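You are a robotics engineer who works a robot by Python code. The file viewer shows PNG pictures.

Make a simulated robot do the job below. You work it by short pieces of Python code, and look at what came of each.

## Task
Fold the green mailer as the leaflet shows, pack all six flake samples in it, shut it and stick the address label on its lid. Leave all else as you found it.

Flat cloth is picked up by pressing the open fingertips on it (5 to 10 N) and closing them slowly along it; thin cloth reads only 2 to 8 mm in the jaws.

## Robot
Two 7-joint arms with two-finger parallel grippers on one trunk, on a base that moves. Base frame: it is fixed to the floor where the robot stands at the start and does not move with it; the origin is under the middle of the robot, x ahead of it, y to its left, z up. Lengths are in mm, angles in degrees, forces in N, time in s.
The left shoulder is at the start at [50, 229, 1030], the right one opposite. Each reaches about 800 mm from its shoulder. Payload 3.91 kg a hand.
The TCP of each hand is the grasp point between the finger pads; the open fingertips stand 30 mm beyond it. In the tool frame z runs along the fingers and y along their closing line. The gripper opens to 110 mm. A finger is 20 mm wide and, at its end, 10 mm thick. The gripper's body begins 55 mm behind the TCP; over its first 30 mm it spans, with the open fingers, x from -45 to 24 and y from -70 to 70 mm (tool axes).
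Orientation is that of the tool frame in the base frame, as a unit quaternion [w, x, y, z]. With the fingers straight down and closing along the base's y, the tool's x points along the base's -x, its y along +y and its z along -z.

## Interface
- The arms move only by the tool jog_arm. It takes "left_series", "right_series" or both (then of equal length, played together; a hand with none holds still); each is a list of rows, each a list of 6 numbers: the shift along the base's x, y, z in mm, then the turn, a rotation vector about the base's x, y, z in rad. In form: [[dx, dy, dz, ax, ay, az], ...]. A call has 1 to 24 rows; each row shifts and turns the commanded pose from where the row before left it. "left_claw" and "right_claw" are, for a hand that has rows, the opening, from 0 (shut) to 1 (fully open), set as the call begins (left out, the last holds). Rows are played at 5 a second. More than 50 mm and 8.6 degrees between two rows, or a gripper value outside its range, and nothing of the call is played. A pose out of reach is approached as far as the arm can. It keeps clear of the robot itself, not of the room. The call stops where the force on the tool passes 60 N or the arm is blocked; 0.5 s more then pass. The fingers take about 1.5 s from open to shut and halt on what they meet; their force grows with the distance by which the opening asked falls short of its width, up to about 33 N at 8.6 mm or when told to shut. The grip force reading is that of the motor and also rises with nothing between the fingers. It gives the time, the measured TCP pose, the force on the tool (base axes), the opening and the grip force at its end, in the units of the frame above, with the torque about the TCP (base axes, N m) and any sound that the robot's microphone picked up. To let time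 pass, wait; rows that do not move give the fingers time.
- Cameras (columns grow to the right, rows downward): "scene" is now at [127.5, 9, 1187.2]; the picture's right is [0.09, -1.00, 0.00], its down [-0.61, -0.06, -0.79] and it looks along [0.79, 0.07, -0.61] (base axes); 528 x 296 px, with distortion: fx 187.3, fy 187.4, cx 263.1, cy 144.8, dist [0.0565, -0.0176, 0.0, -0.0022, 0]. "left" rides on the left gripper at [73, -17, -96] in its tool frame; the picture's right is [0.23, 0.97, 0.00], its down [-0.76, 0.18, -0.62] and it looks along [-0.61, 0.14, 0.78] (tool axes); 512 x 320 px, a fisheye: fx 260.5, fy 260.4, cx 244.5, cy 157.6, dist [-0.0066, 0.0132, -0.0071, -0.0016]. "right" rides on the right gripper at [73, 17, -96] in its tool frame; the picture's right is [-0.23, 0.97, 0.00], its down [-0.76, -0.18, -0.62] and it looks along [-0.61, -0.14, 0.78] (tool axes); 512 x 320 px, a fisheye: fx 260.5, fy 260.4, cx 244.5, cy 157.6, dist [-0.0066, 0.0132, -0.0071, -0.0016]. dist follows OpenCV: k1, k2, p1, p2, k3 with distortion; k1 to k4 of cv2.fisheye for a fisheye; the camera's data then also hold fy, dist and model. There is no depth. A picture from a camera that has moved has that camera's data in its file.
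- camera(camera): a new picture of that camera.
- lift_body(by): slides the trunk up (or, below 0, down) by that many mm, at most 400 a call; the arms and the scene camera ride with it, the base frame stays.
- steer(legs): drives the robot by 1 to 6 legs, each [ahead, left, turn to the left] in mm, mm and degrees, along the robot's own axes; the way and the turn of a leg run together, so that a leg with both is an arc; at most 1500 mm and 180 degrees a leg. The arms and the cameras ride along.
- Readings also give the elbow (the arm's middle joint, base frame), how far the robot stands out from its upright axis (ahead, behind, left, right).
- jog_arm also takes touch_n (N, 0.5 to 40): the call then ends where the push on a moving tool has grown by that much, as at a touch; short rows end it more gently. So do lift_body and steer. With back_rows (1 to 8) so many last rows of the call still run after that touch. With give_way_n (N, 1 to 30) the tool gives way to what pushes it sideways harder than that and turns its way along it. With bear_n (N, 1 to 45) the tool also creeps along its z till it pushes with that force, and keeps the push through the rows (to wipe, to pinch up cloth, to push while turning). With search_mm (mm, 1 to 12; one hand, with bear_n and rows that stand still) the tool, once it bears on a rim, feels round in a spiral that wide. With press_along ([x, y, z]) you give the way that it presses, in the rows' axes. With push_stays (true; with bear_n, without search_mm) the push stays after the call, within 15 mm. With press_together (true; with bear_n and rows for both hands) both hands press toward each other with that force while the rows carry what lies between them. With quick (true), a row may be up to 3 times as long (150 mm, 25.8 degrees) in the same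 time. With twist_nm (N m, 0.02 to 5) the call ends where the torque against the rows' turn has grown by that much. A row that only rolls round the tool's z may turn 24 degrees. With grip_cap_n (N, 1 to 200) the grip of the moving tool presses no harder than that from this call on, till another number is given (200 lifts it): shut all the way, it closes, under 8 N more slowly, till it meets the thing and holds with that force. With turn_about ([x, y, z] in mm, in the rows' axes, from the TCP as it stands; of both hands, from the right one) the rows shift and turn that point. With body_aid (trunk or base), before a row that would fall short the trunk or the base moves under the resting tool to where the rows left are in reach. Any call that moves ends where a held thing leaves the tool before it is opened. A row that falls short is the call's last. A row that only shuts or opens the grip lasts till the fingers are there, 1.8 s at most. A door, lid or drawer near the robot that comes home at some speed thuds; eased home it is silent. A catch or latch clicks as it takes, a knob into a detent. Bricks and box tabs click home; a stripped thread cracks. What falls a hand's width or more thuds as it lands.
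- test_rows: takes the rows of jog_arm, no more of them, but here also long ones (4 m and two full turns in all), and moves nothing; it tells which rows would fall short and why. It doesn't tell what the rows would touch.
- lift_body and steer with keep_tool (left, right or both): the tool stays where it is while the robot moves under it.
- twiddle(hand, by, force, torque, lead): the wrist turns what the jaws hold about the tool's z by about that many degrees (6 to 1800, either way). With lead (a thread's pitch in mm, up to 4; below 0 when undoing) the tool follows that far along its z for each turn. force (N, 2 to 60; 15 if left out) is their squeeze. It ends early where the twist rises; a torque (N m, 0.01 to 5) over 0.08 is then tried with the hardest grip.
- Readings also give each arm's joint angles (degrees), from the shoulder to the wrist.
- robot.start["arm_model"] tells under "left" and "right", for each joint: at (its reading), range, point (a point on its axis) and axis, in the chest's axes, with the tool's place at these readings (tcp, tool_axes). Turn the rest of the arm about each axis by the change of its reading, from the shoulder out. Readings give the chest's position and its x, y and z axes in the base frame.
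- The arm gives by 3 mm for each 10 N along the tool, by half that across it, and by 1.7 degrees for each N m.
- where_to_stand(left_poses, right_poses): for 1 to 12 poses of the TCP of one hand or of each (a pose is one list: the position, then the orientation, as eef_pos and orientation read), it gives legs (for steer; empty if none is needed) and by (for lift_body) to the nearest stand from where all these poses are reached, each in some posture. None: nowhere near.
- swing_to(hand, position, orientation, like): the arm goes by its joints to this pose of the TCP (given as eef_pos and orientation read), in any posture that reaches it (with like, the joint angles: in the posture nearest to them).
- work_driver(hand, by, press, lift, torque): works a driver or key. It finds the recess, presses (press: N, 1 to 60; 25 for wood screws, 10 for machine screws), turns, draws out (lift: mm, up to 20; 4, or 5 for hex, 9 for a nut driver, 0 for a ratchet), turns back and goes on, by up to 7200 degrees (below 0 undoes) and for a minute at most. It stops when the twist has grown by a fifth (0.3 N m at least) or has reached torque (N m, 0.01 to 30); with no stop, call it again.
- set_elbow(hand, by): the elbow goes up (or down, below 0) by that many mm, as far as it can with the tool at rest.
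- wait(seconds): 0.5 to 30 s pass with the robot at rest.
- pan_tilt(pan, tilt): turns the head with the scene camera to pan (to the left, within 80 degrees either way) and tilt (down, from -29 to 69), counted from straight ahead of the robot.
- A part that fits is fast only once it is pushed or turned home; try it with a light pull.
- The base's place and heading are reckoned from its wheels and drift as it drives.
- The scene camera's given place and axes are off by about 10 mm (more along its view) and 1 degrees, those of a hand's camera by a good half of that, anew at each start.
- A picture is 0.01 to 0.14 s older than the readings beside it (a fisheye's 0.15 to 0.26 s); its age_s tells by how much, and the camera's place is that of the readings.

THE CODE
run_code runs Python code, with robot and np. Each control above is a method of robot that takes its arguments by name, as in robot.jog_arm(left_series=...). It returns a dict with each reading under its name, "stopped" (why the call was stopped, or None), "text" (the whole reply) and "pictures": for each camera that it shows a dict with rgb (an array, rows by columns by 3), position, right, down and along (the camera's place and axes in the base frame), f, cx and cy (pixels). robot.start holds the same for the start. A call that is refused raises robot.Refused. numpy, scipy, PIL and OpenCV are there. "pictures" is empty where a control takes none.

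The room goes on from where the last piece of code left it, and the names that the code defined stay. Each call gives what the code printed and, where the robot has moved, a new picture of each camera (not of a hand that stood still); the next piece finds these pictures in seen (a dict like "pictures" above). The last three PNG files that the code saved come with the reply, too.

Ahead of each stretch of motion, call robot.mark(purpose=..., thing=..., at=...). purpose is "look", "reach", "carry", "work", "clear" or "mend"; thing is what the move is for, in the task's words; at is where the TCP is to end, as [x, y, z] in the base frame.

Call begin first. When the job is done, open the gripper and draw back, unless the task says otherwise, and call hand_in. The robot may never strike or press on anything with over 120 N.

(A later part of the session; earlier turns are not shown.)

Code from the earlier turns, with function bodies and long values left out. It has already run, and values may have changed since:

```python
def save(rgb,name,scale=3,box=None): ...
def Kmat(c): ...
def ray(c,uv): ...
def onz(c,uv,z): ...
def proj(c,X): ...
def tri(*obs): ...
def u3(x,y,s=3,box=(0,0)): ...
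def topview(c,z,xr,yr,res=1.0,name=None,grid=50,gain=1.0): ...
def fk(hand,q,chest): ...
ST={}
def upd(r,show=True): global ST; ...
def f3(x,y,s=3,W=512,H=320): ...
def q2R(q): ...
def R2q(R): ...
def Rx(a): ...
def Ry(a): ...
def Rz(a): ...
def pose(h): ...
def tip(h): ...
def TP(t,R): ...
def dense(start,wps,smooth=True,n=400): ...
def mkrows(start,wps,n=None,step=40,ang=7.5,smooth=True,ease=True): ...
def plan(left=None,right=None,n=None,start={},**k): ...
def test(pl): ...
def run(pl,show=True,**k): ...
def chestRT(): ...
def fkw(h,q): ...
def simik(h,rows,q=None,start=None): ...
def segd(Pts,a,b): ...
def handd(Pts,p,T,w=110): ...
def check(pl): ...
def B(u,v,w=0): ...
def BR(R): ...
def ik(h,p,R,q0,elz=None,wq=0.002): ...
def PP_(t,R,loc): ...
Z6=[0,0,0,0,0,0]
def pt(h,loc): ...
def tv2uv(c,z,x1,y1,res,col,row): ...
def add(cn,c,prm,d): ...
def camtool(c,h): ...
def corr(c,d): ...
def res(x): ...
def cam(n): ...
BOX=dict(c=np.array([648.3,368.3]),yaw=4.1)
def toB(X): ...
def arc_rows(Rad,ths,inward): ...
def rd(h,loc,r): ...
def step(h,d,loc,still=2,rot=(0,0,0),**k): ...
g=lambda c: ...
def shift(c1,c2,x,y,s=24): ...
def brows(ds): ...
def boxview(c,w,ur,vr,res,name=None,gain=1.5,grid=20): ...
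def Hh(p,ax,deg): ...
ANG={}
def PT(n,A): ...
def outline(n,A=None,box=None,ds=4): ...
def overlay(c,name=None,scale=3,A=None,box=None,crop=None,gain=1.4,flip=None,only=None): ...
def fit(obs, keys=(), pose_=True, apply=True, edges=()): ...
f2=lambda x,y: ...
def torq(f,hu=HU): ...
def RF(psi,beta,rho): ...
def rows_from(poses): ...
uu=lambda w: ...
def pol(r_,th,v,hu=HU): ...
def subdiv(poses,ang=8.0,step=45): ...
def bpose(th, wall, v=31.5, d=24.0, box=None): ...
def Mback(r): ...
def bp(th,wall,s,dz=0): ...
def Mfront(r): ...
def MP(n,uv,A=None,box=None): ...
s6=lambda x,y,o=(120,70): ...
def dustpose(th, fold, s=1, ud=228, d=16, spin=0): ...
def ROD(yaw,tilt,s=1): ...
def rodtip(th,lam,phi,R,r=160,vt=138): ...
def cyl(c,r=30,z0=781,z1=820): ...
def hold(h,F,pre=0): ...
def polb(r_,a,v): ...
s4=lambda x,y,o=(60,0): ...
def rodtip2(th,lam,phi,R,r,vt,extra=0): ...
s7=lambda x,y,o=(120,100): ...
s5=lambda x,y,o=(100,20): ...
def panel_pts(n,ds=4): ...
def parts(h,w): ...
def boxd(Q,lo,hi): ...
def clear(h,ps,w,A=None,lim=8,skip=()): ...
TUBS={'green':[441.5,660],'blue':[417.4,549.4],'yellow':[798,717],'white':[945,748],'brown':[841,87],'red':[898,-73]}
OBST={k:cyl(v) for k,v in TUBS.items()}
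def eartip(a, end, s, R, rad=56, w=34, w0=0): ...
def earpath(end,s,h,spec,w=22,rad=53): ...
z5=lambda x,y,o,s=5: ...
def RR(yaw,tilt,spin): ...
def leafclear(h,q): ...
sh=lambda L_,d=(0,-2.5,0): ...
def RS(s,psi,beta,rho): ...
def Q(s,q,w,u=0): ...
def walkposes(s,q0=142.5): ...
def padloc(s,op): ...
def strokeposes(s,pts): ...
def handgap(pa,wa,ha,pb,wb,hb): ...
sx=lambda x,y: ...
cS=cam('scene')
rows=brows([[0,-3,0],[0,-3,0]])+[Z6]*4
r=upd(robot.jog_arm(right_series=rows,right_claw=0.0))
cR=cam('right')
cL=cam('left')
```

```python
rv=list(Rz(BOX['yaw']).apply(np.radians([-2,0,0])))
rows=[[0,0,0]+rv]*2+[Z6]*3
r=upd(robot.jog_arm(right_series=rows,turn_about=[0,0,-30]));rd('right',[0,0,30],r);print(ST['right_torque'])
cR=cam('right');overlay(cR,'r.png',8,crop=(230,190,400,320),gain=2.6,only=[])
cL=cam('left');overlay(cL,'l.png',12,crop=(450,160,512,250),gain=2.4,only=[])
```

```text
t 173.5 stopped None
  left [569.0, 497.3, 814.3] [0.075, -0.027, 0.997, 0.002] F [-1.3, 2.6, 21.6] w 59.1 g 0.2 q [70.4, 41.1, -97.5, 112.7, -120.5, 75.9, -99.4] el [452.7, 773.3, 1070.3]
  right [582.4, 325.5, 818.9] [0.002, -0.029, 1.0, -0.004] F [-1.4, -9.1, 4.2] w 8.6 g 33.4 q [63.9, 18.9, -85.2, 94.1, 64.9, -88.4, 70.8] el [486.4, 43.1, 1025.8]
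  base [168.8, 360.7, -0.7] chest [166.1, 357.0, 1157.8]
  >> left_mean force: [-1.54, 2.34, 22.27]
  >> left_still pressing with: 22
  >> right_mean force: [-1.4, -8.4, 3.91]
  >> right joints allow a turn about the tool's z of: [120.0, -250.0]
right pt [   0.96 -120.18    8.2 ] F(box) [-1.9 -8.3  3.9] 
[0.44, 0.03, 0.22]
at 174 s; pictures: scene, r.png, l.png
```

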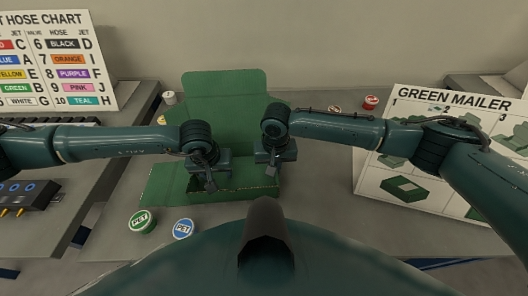

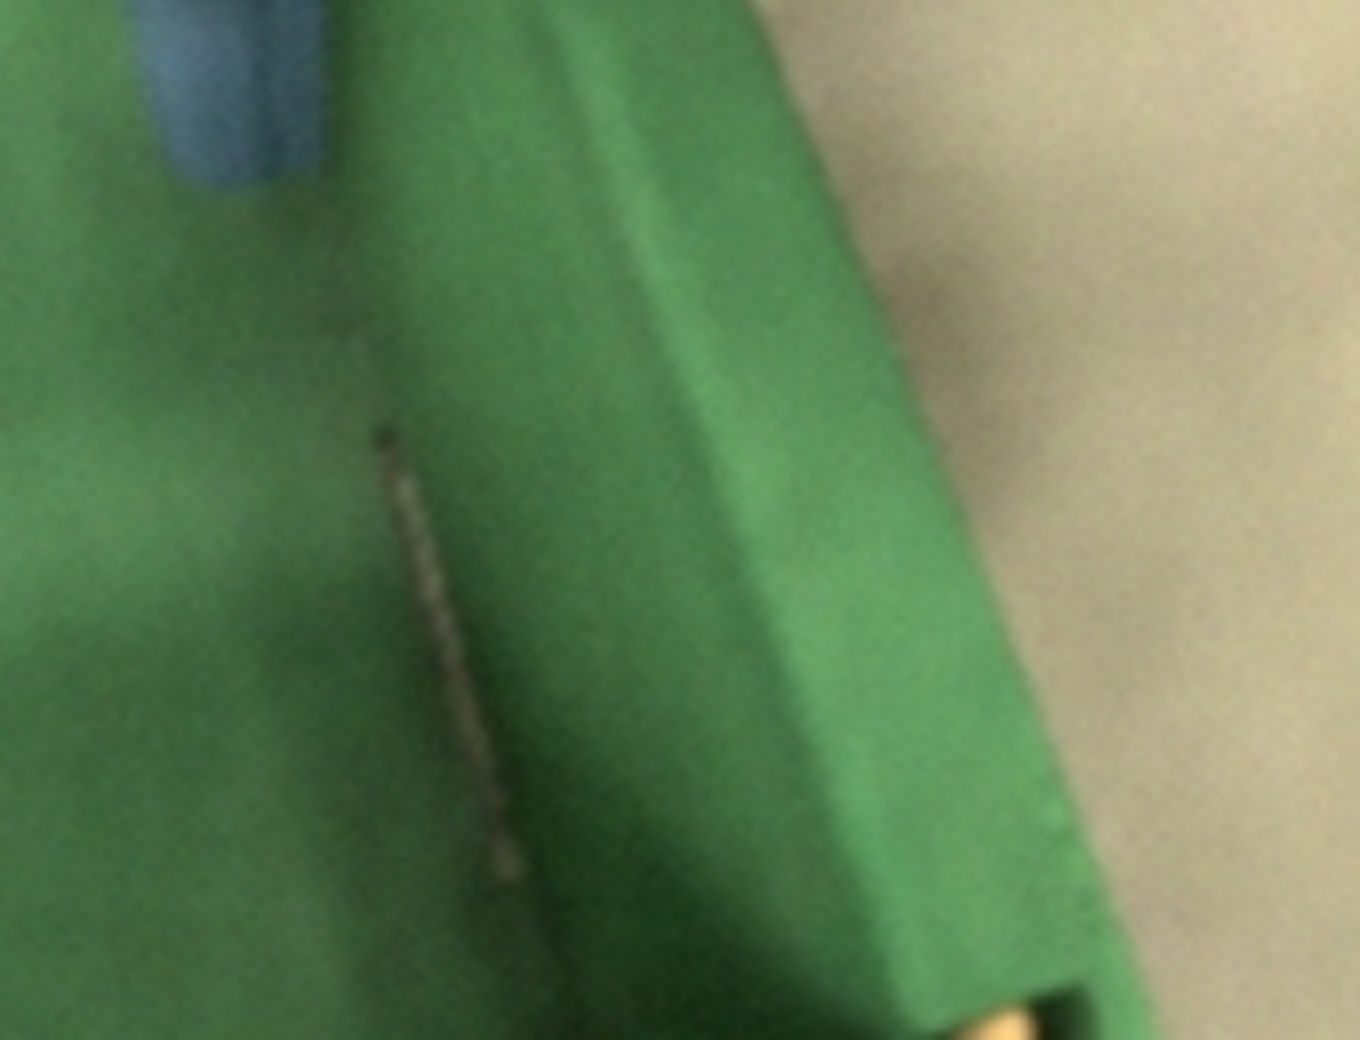

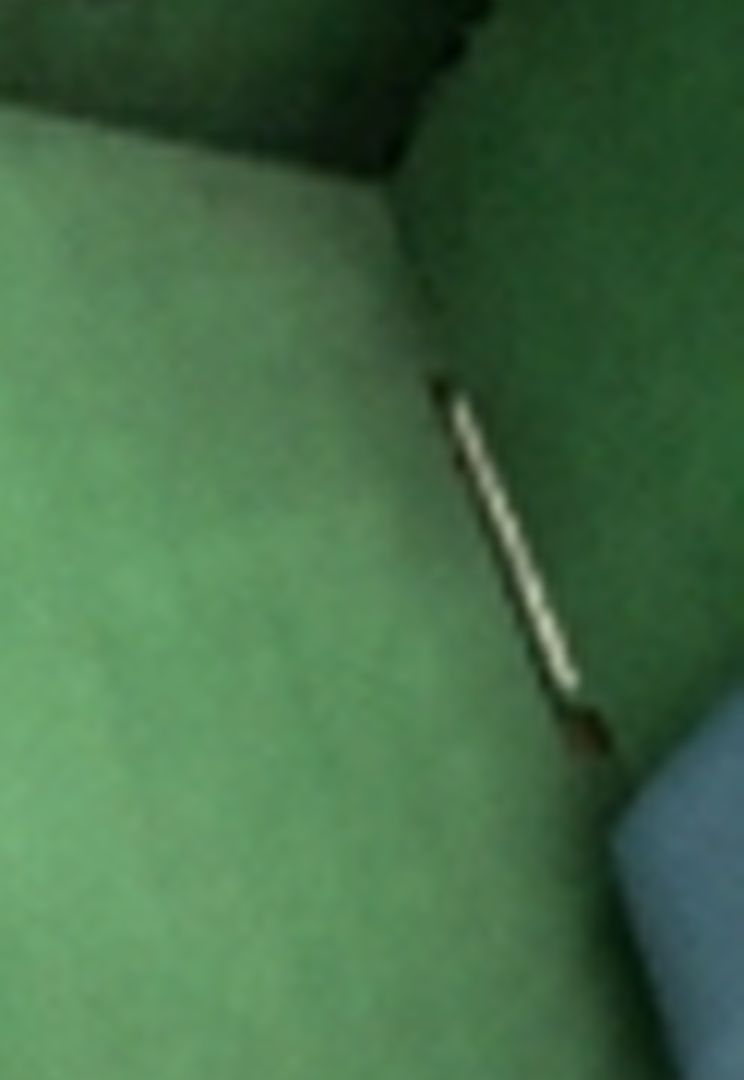

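```python
rows=brows([[0,-2,0.5],[0,-1.5,0]])+[Z6]*3
r=upd(robot.jog_arm(right_series=rows,right_claw=7.0/110));rd('right',[0,0,30],r);print(ST['right_torque'])
cR=cam('right');overlay(cR,'r.png',8,crop=(230,190,400,320),gain=2.6,only=[])
cL=cam('left');overlay(cL,'l.png',12,crop=(450,160,512,250),gain=2.4,only=[])
```

```text
t 174.6 stopped None
  left [569.0, 497.3, 814.3] [0.074, -0.027, 0.997, 0.002] F [-1.8, 0.6, 22.4] w 59.1 g 0.1 q [70.4, 41.0, -97.5, 112.7, -120.5, 76.0, -99.4] el [452.7, 773.3, 1070.3]
  right [582.4, 325.4, 818.8] [0.002, -0.03, 1.0, -0.007] F [2.5, 0.1, 2.6] w 9.2 g 8.8 q [64.0, 18.9, -85.3, 94.2, 64.8, -88.6, 70.9] el [484.0, 45.4, 1029.2]
  base [168.9, 360.8, -0.6] chest [164.9, 357.5, 1158.7]
  >> left_mean force: [-1.94, 1.0, 23.1]
  >> left_still pressing with: 22
  >> right_mean force: [2.49, -0.82, 2.31]
  >> right joints allow a turn about the tool's z of: [120.0, -250.0]
right pt [   0.95 -120.46    8.1 ] F(box) [ 2.4 -1.   2.3] 
[0.32, 0.12, 0.05]
at 175 s; pictures: scene, r.png, l.png
```

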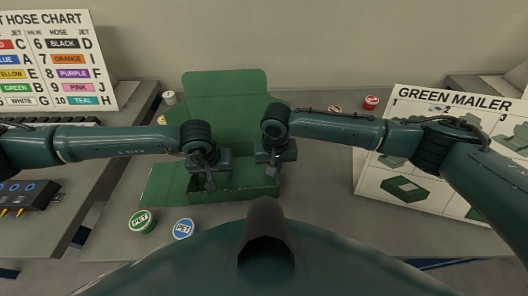

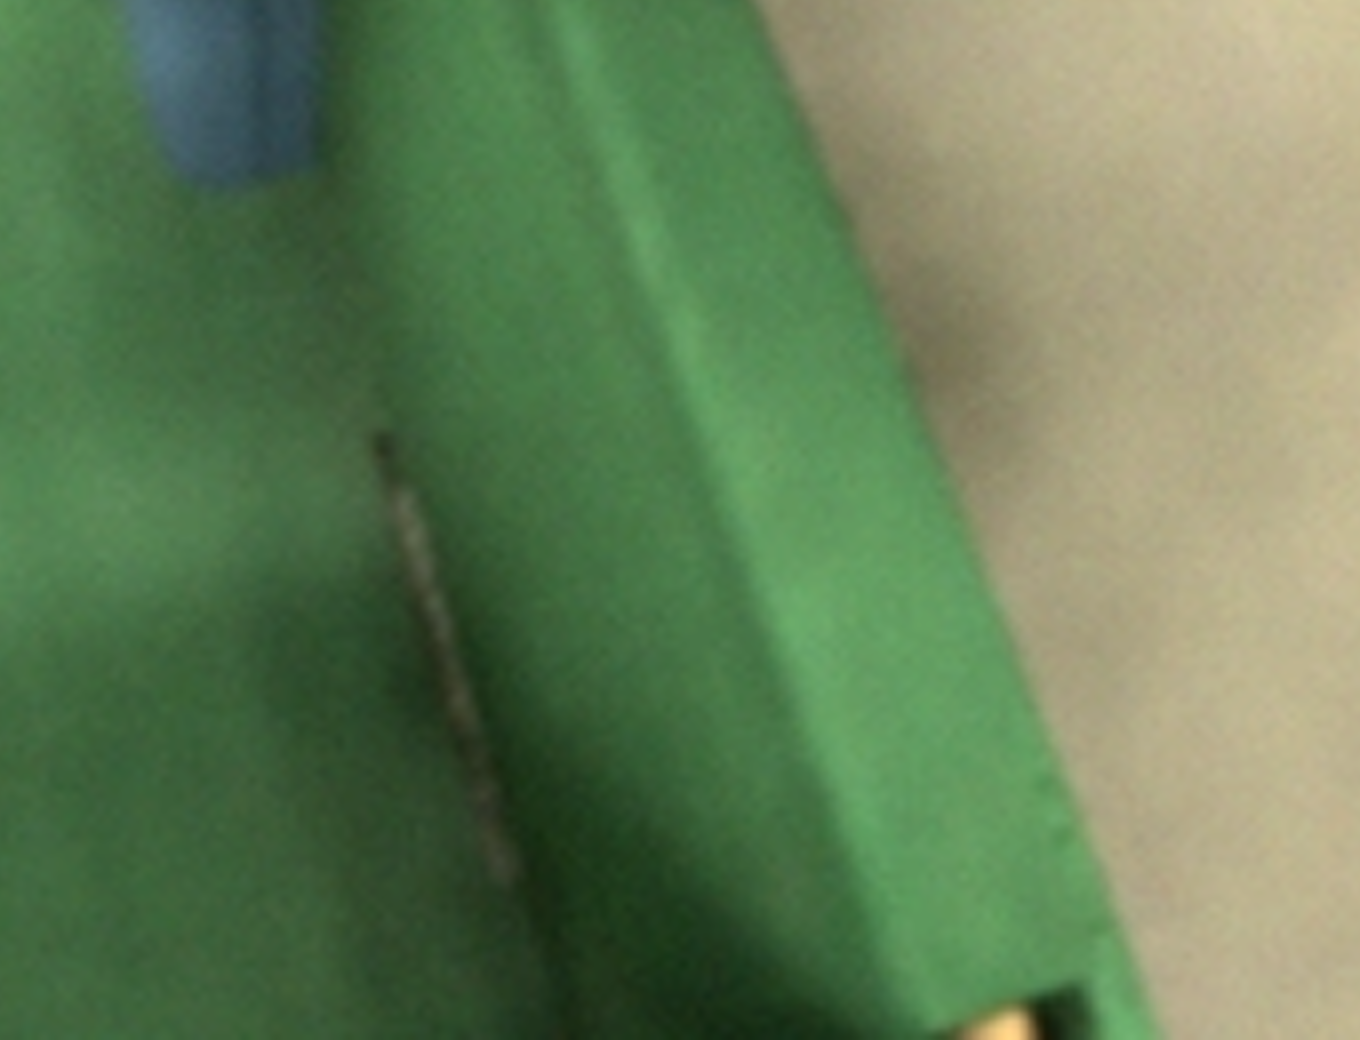

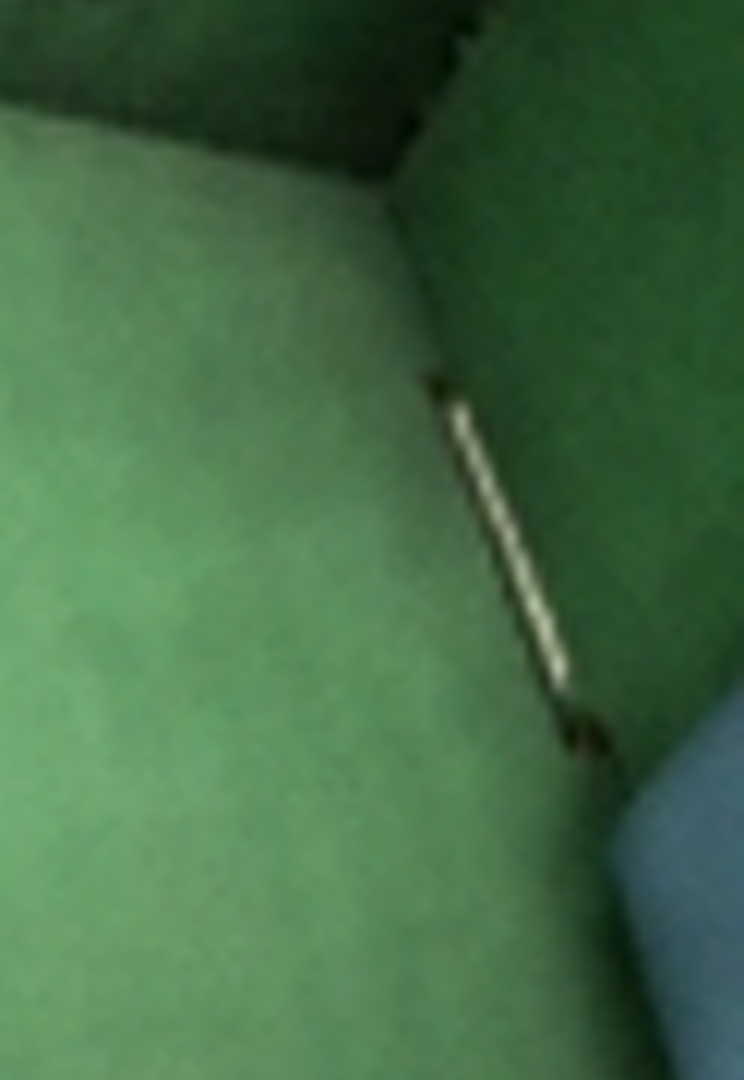

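```python
cL0=cL;cR0=cR
robot.mark(purpose='clear',thing='right side wall of the green mailer',at=[float(x) for x in B(0,-117,38)])
rows=brows([[0,1.5,0]])+[Z6]*2
r=upd(robot.jog_arm(right_series=rows,right_claw=20/110));rd('right',[0,0,30],r);print(ST['right_torque'])
cR=cam('right');overlay(cR,'r.png',8,crop=(230,190,400,320),gain=2.6,only=[])
cL=cam('left');overlay(cL,'l.png',12,crop=(450,160,512,250),gain=2.4,only=[])
```

```text
t 175.3 stopped None
  left [569.0, 497.3, 814.3] [0.074, -0.027, 0.997, 0.002] F [-2.3, 0.6, 22.3] w 59.1 g 0.0 q [70.6, 41.1, -97.3, 112.9, -120.3, 76.2, -99.4] el [449.1, 773.9, 1074.8]
  right [582.4, 325.4, 818.7] [-0.002, -0.028, 1.0, -0.011] F [0.3, 0.0, -0.3] w 20.2 g 0.0 q [65.1, 18.5, -86.6, 93.9, 66.0, -88.3, 71.7] el [490.8, 44.4, 1028.4]
  base [168.8, 360.7, -0.7] chest [166.5, 357.2, 1156.4]
  >> left_mean force: [-1.3, 1.33, 22.59]
  >> left_still pressing with: 22
  >> right_mean force: [0.1, 0.29, -0.03]
  >> right joints allow a turn about the tool's z of: [120.0, -250.0]
right pt [   0.71 -120.7     8.01] F(box) [ 0.1  0.3 -0. ] 
[0.0, -0.01, 0.01]
at 175 s; pictures: scene, right, r.png, l.png
```

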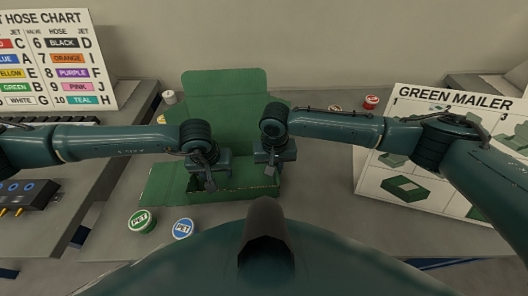

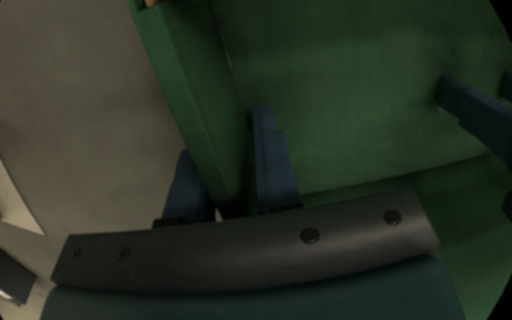

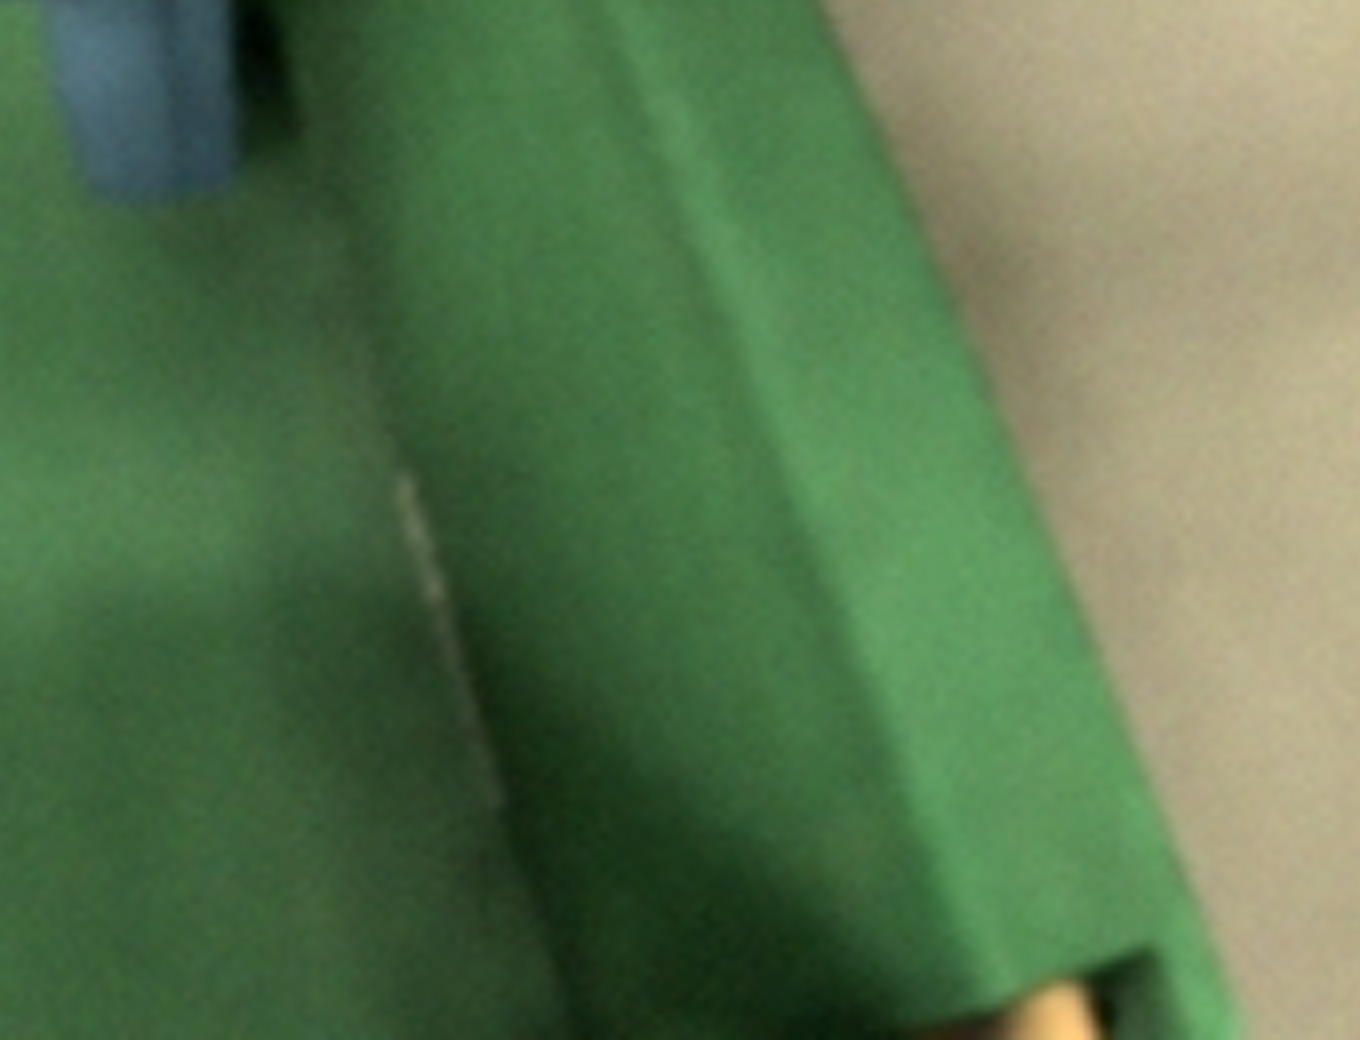

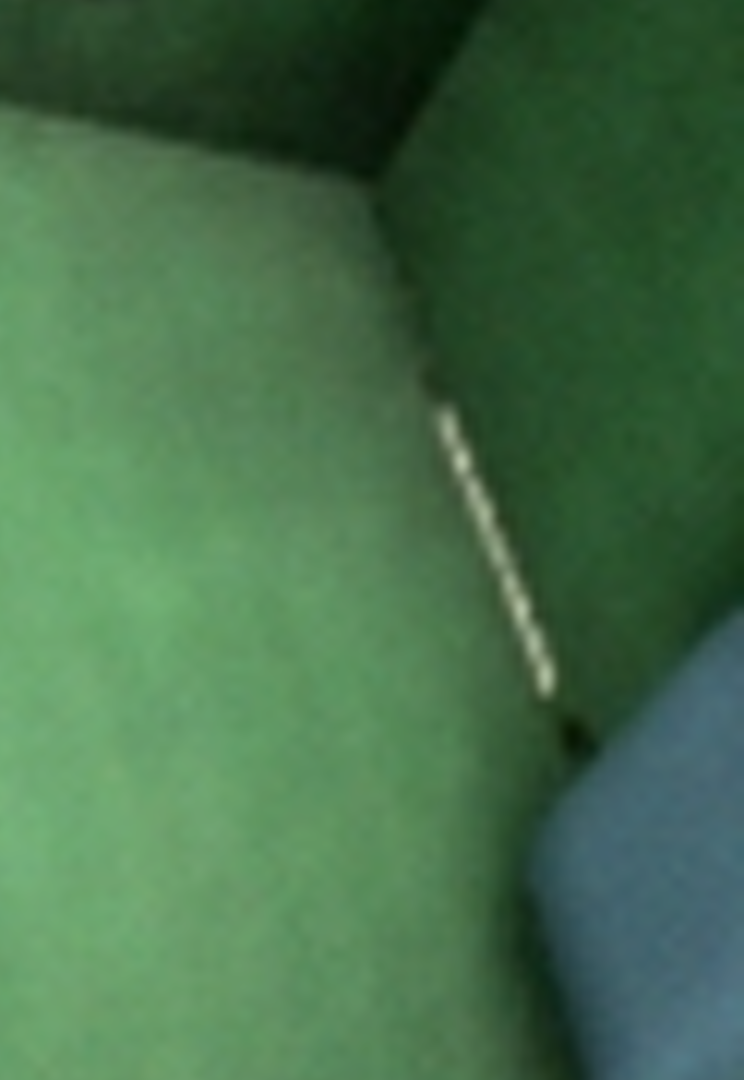

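```python
def crop2raw(x,y,crop,s,flip=True):
    X=crop[0]+x/s-.5;Y=crop[1]+y/s-.5
    return (511-X,319-Y) if flip else (X,Y)
cr=(230,190,400,320)
def onu(c,px,u):
    o=toB(c['position']);d=Rz(-BOX['yaw']).apply(ray(c,px)[0]);return (o+d*(u-o[0])/d[0]).round(1)
def onw(c,px,w):
    o=toB(c['position']);d=Rz(-BOX['yaw']).apply(ray(c,px)[0]);return (o+d*(w-o[2])/d[2]).round(1)
print('cam',toB(cR['position']).round(1))
for p_ in [(1010,985),(1150,945),(1240,1020),(620,0),(820,0)]: print(p_,onw(cR,crop2raw(*p_,cr,8),73))
for p_ in [(405,480),(497,800)]: print(p_,onw(cR,crop2raw(*p_,cr,8),3))
print(toB(cL['position']).round(1))
for p_ in [(445,410),(548,690),(375,185)]: print(p_,onw(cL,crop2raw(*p_,(450,160,512,250),12),3))
cS=cam('scene');overlay(cS,'s.png',5,crop=(130,60,370,230))
```

```text
cam [-73.2 -94.2 132.1]
(1010, 985) [ -73.4 -115.8   73. ]
(1150, 945) [ -73.8 -120.2   73. ]
(1240, 1020) [ -77.  -122.1   73. ]
(620, 0) [ -38.6 -114.7   73. ]
(820, 0) [ -40.2 -121.6   73. ]
(405, 480) [ -30.2 -113.9    3. ]
(497, 800) [ -52.4 -114.     3. ]
[-79.6  33.4 117.7]
(445, 410) [  51.1 -113.8    3. ]
(548, 690) [  28.  -113.5    3. ]
(375, 185) [  72.8 -116.7    3. ]
at 175 s; pictures: s.png
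```

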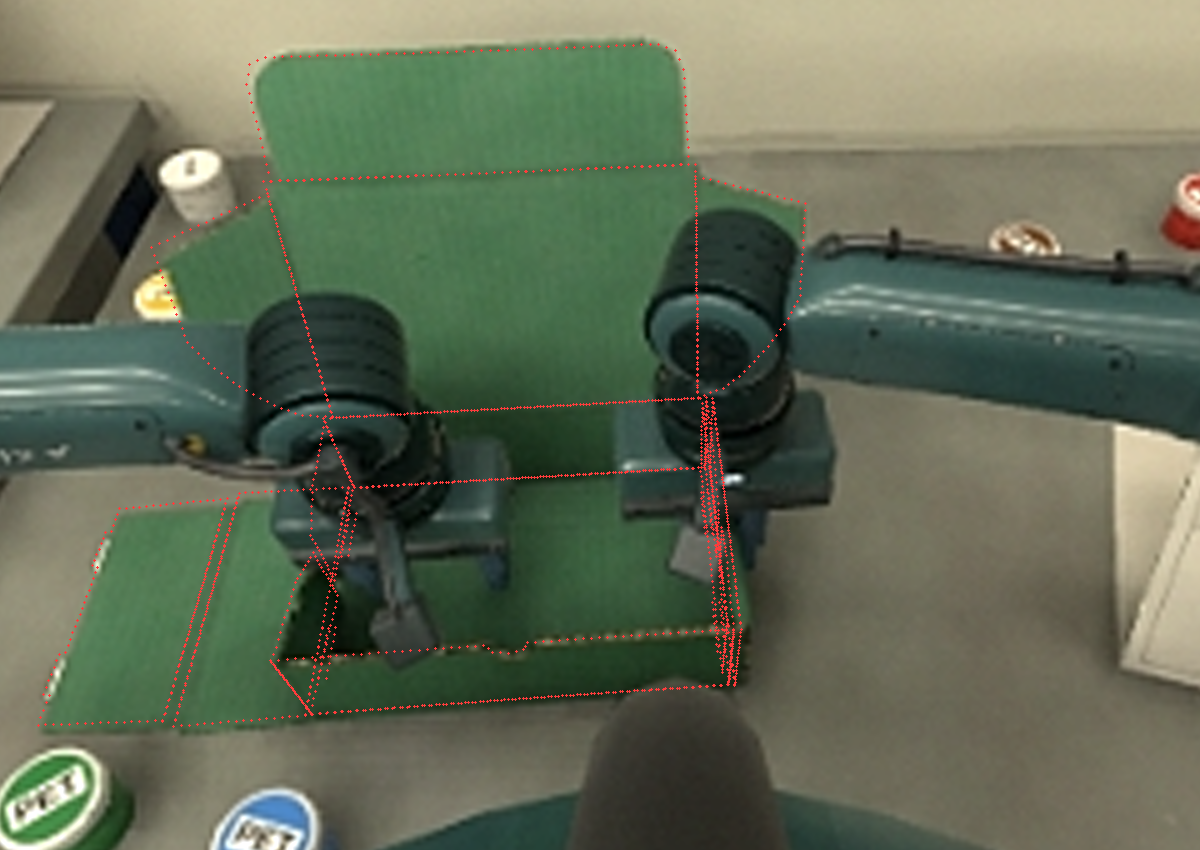

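```python
robot.mark(purpose='work',thing='press the right side wall tabs into the floor slots',at=[float(x) for x in B(0,-119,103)])
rv=list(Rz(BOX['yaw']).apply(np.radians([-2,0,0])))
r=upd(robot.jog_arm(right_series=[[0,0,14,0,0,0],[0,0,24,0,0,0],[0,0,24,0,0,0],[0,0,12,0,0,0]]),False);rd('right',[0,0,30],r)
r=upd(robot.jog_arm(right_series=[[0,1.5,0]+rv,Z6],right_claw=0.0,turn_about=[0,0,-30]),False);rd('right',[0,0,30],r);print(ST['right_gripper_width'])
r=upd(robot.jog_arm(right_series=[[0,0,-2.5,0,0,0]]*6,touch_n=4),False);rd('right',[0,0,30],r)
cLa=cam('left')
r=upd(robot.jog_arm(right_series=[Z6]*4,bear_n=25,press_along=[0,0,-1]));rd('right',[0,0,30],r);print(ST['right_torque'])
cL=cam('left');overlay(cL,'l.png',6,crop=(400,120,512,320),gain=2.4,only=[]);overlay(cLa,'l0.png',6,crop=(400,120,512,320),gain=2.4,only=[])
cR=cam('right');overlay(cR,'r.png',3,gain=2,only=[])
```

```text
right pt [-6.0000e-02 -1.1861e+02  8.1410e+01] F(box) [0.4 0.6 1. ] 
right pt [   1.72 -118.43   80.95] F(box) [ 0.2  0.1 -0.6] 
0.2
right pt [   0.71 -118.67   72.45] F(box) [-0.7 -0.6  1.7] stop
t 179.8 stopped None
  left [568.9, 497.3, 814.3] [0.076, -0.027, 0.997, 0.002] F [0.9, 0.7, 21.7] w 59.1 g 0.0 q [70.5, 41.1, -97.4, 112.8, -120.5, 76.0, -99.3] el [453.0, 771.9, 1070.0]
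  right [582.1, 330.4, 881.3] [0.003, -0.027, 0.999, -0.026] F [-3.5, -0.5, 24.1] w 0.2 g 24.2 q [70.2, 17.4, -82.3, 96.9, 70.6, -96.7, 73.9] el [500.0, 52.2, 1054.2]
  base [168.8, 360.7, -0.7] chest [163.3, 358.1, 1156.5]
  >> left_mean force: [-0.58, 0.68, 21.28]
  >> left_still pressing with: 22
  >> right_mean force: [-2.05, -0.54, 15.58]
  >> right joints allow a turn about the tool's z of: [110.0, -250.0]
right pt [   0.96 -116.6    70.64] F(box) [-2.1 -0.4 15.6] 
[-0.12, 0.14, -0.02]
at 180 s; pictures: scene, right, l.png, l0.png, r.png
```

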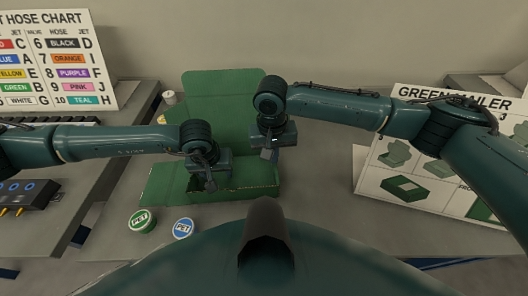

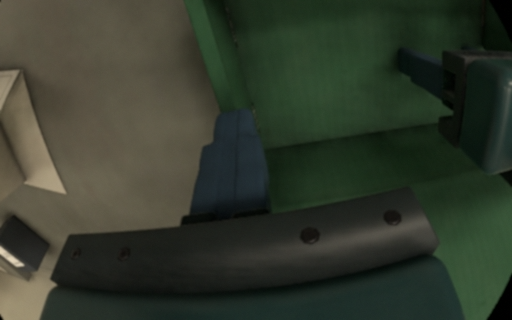

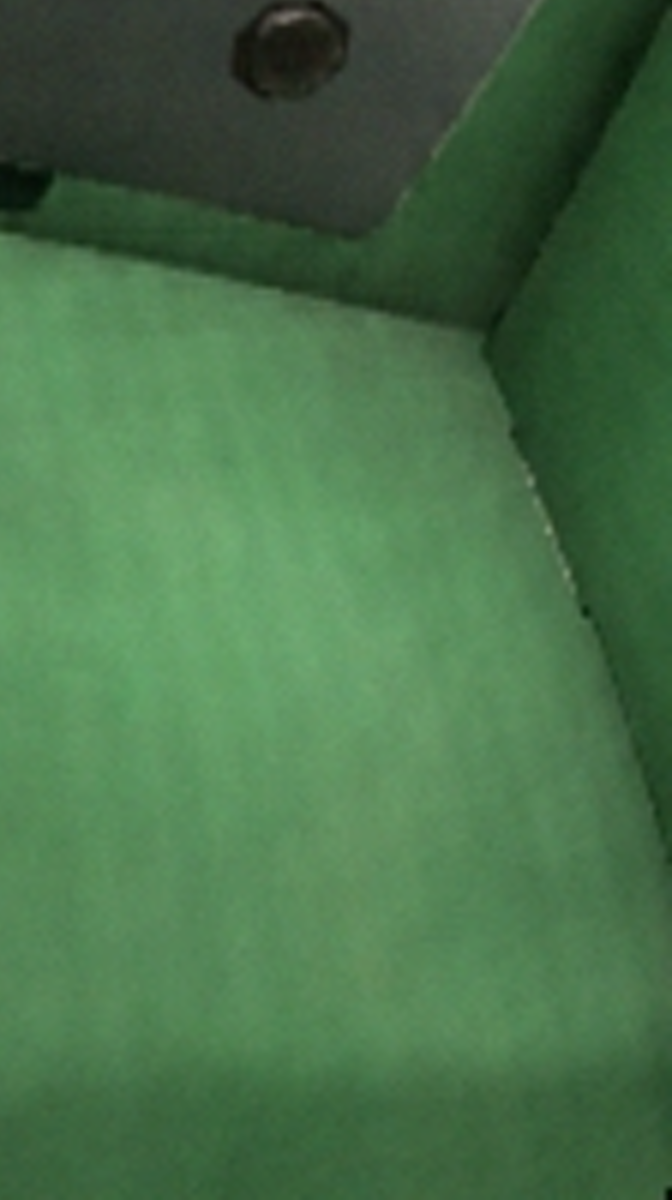

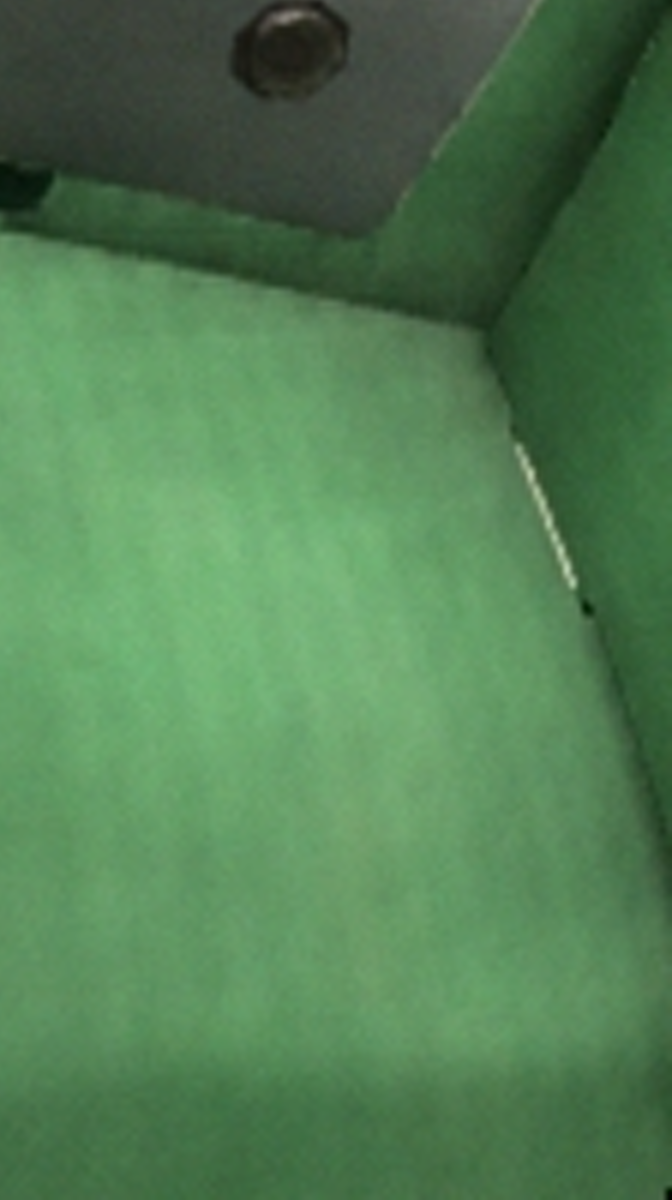

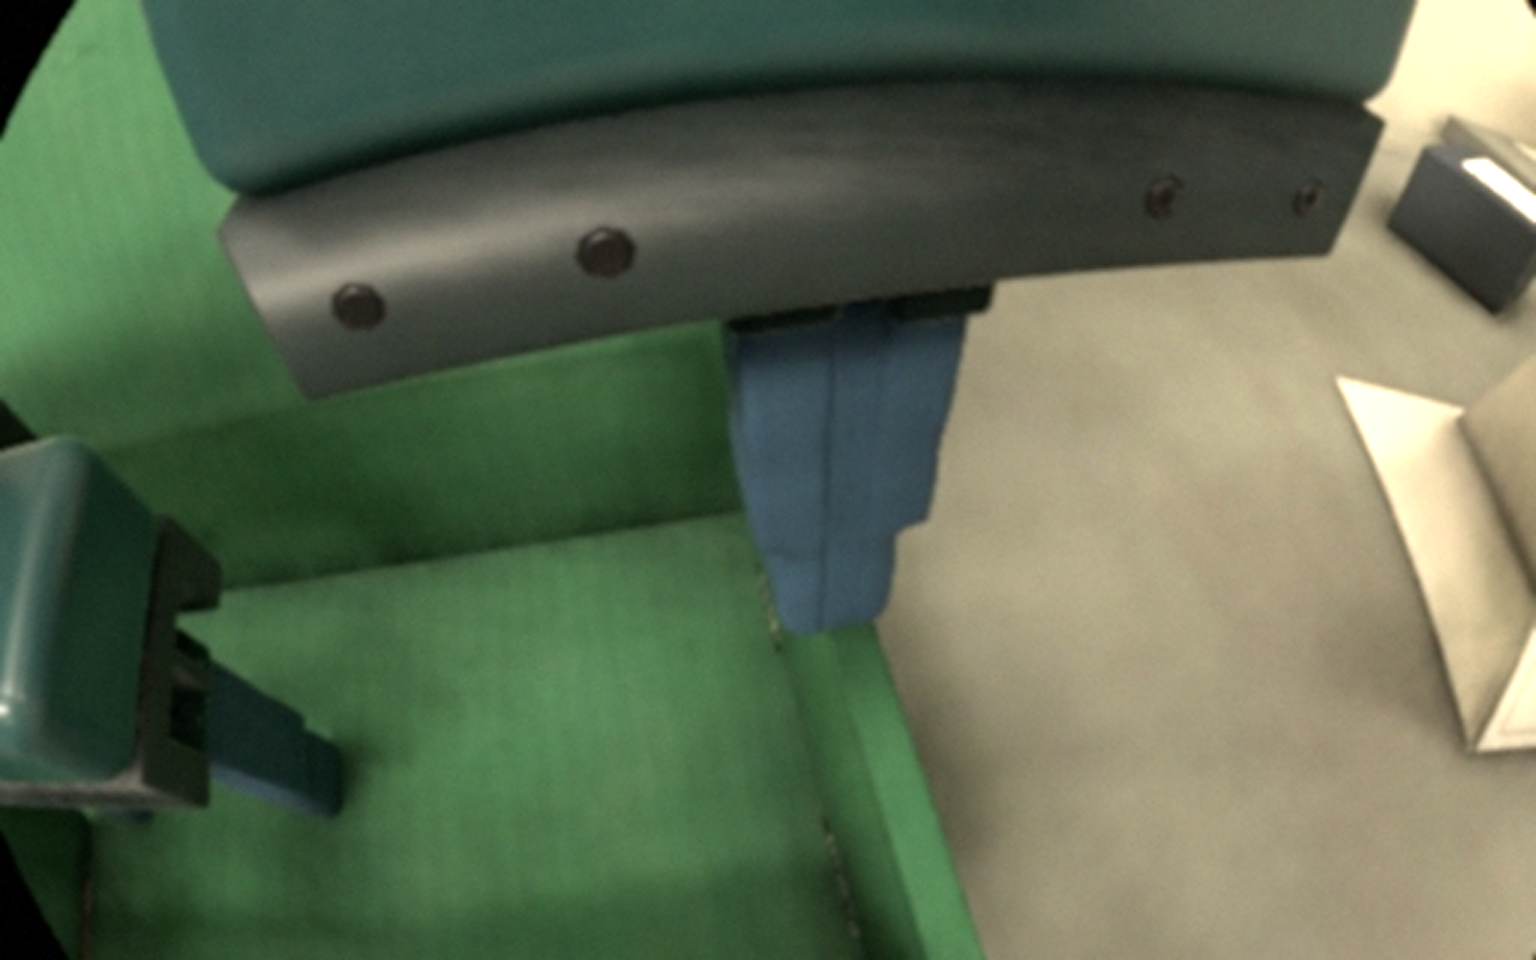

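```python
r=upd(robot.jog_arm(right_series=[Z6]*5,bear_n=42,press_along=[0,0,-1]));rd('right',[0,0,30],r);print(ST['right_torque'])
cL=cam('left');overlay(cL,'l.png',6,crop=(400,120,512,320),gain=2.4,only=[])
cR=cam('right');overlay(cR,'r.png',8,crop=(230,170,400,320),gain=2.6,only=[])
```

```text
t 181.3 stopped None
  left [568.8, 497.3, 814.3] [0.078, -0.027, 0.997, 0.003] F [0.8, 0.7, 23.1] w 59.1 g 0.0 q [70.4, 41.0, -97.4, 112.7, -120.7, 75.9, -99.3] el [453.0, 771.9, 1070.0]
  right [582.0, 330.5, 880.9] [0.003, -0.027, 0.999, -0.026] F [-4.7, -2.8, 41.9] w 0.2 g 23.6 q [70.0, 17.3, -82.3, 96.8, 70.3, -96.6, 73.8] el [500.8, 52.8, 1055.0]
  base [168.8, 360.7, -0.7] chest [161.8, 358.3, 1157.3]
  >> left_mean force: [0.91, 0.52, 20.8]
  >> left_still pressing with: 22
  >> right_mean force: [-4.69, -2.28, 38.83]
  >> right joints allow a turn about the tool's z of: [110.0, -250.0]
right pt [   0.87 -116.49   70.24] F(box) [-4.8 -2.  38.8] 
[-0.21, 0.22, -0.02]
at 181 s; pictures: scene, l.png, r.png
```

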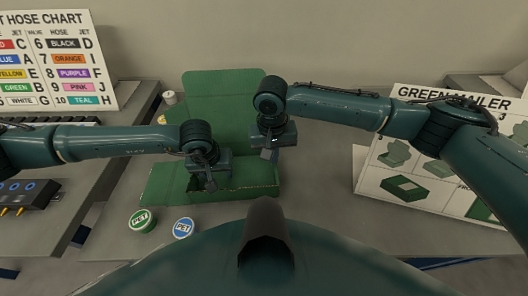

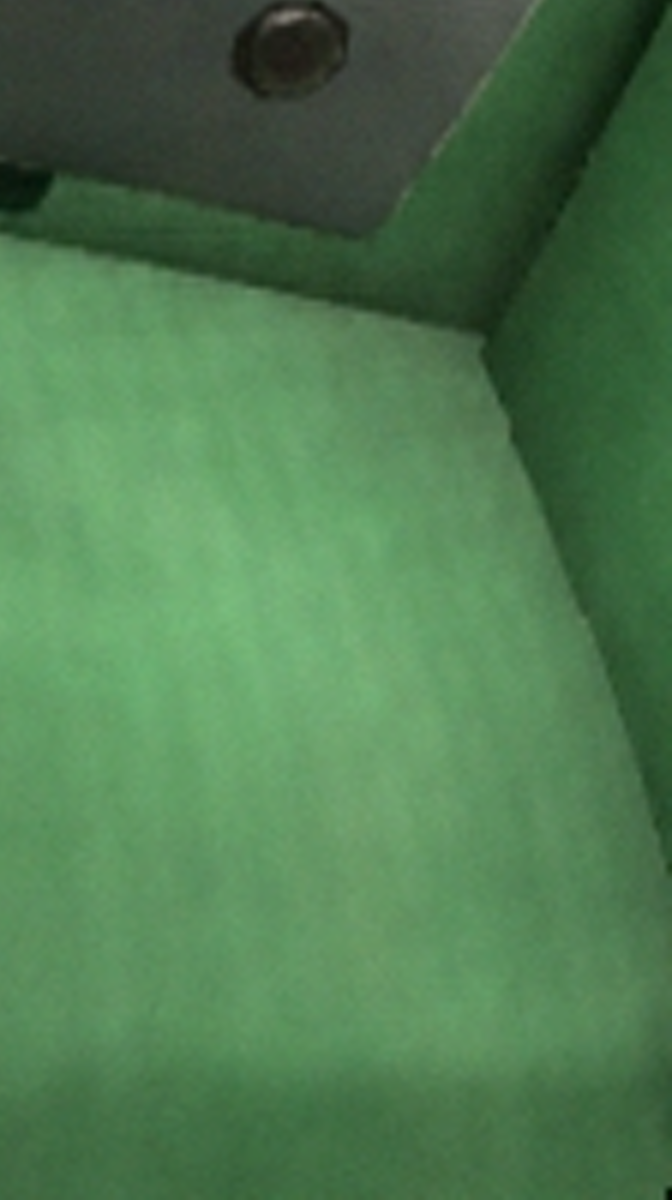

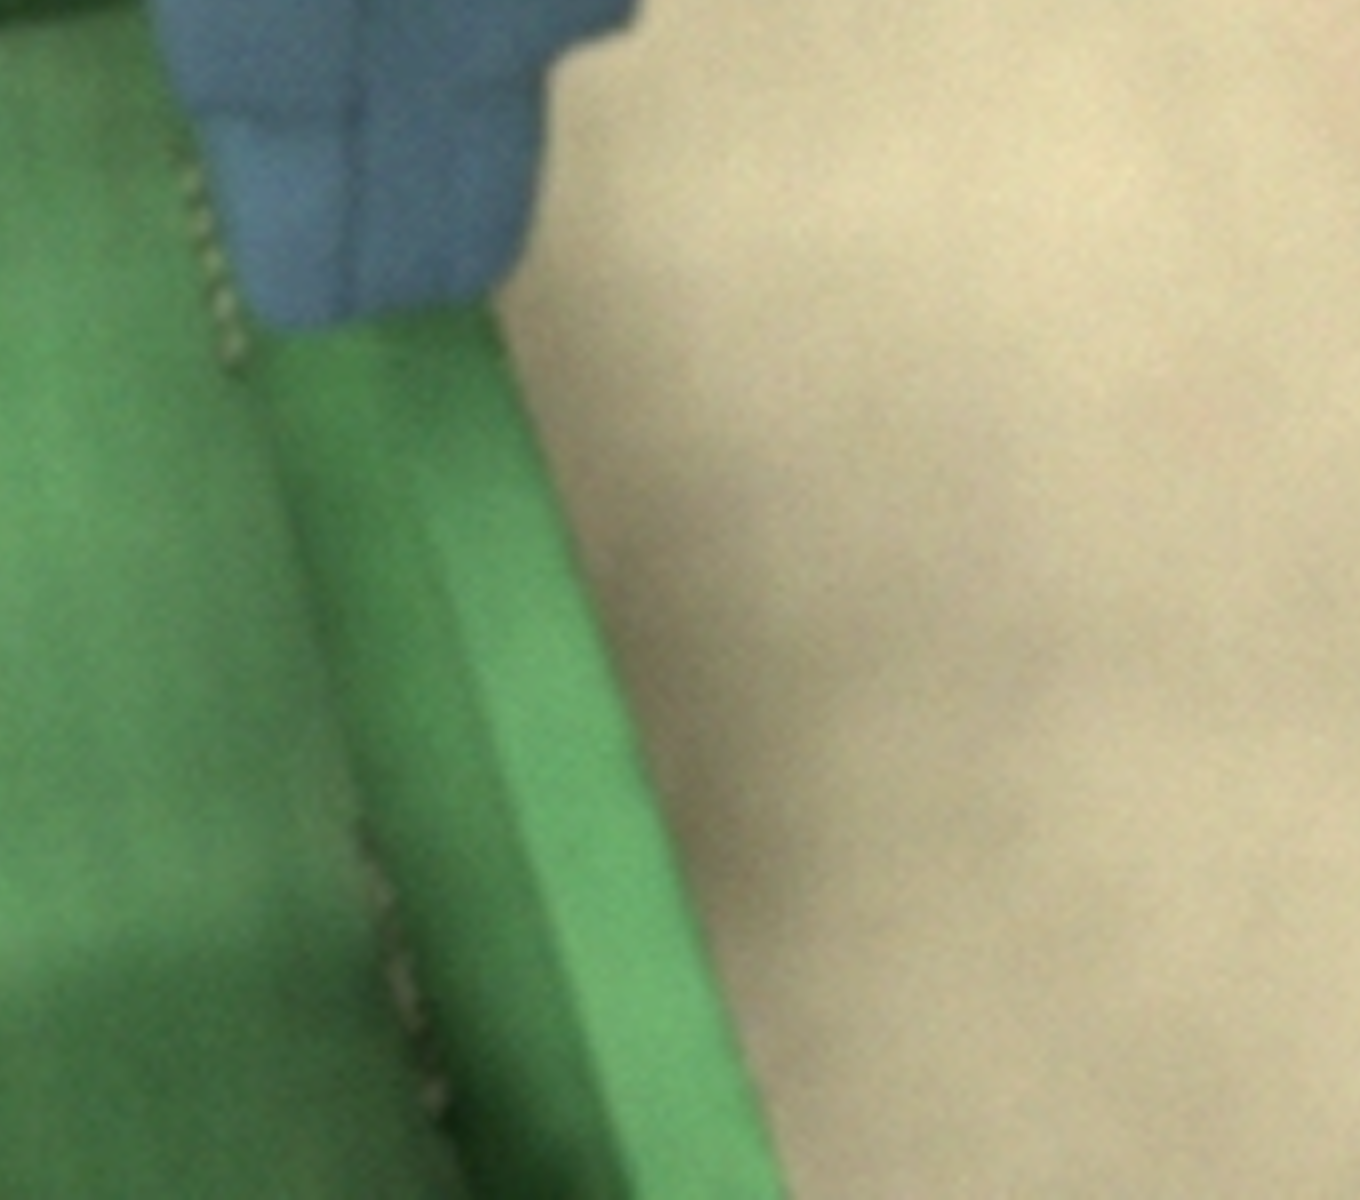

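```python
ANG.update(outR=88.5,strR=90,inR=90)
cS=cam('scene');overlay(cS,'s.png',9,crop=(125,130,295,240),only=['outL','strL','inL','base','front'],gain=1.6)
print({k:(len(v),np.round(v.min(0)),np.round(v.max(0))) for k,v in OBST.items()})
print(TUBS)
```

```text
{'green': (96, array([412., 630., 781.]), array([472., 690., 820.])), 'blue': (96, array([387., 519., 781.]), array([447., 579., 820.])), 'yellow': (96, array([768., 687., 781.]), array([828., 747., 820.])), 'white': (96, array([915., 718., 781.]), array([975., 778., 820.])), 'brown': (96, array([811.,  57., 781.]), array([871., 117., 820.])), 'red': (96, array([ 868., -103.,  781.]), array([928., -43., 820.])), 'leaf': (1200, array([ 398., -350.,  781.]), array([ 661.,  101., 1042.])), 'nbr': (640, array([360, 800, 830]), array([990, 890, 830]))}
{'green': [441.5, 660], 'blue': [417.4, 549.4], 'yellow': [798, 717], 'white': [945, 748], 'brown': [841, 87], 'red': [898, -73]}
at 181 s; pictures: s.png
```

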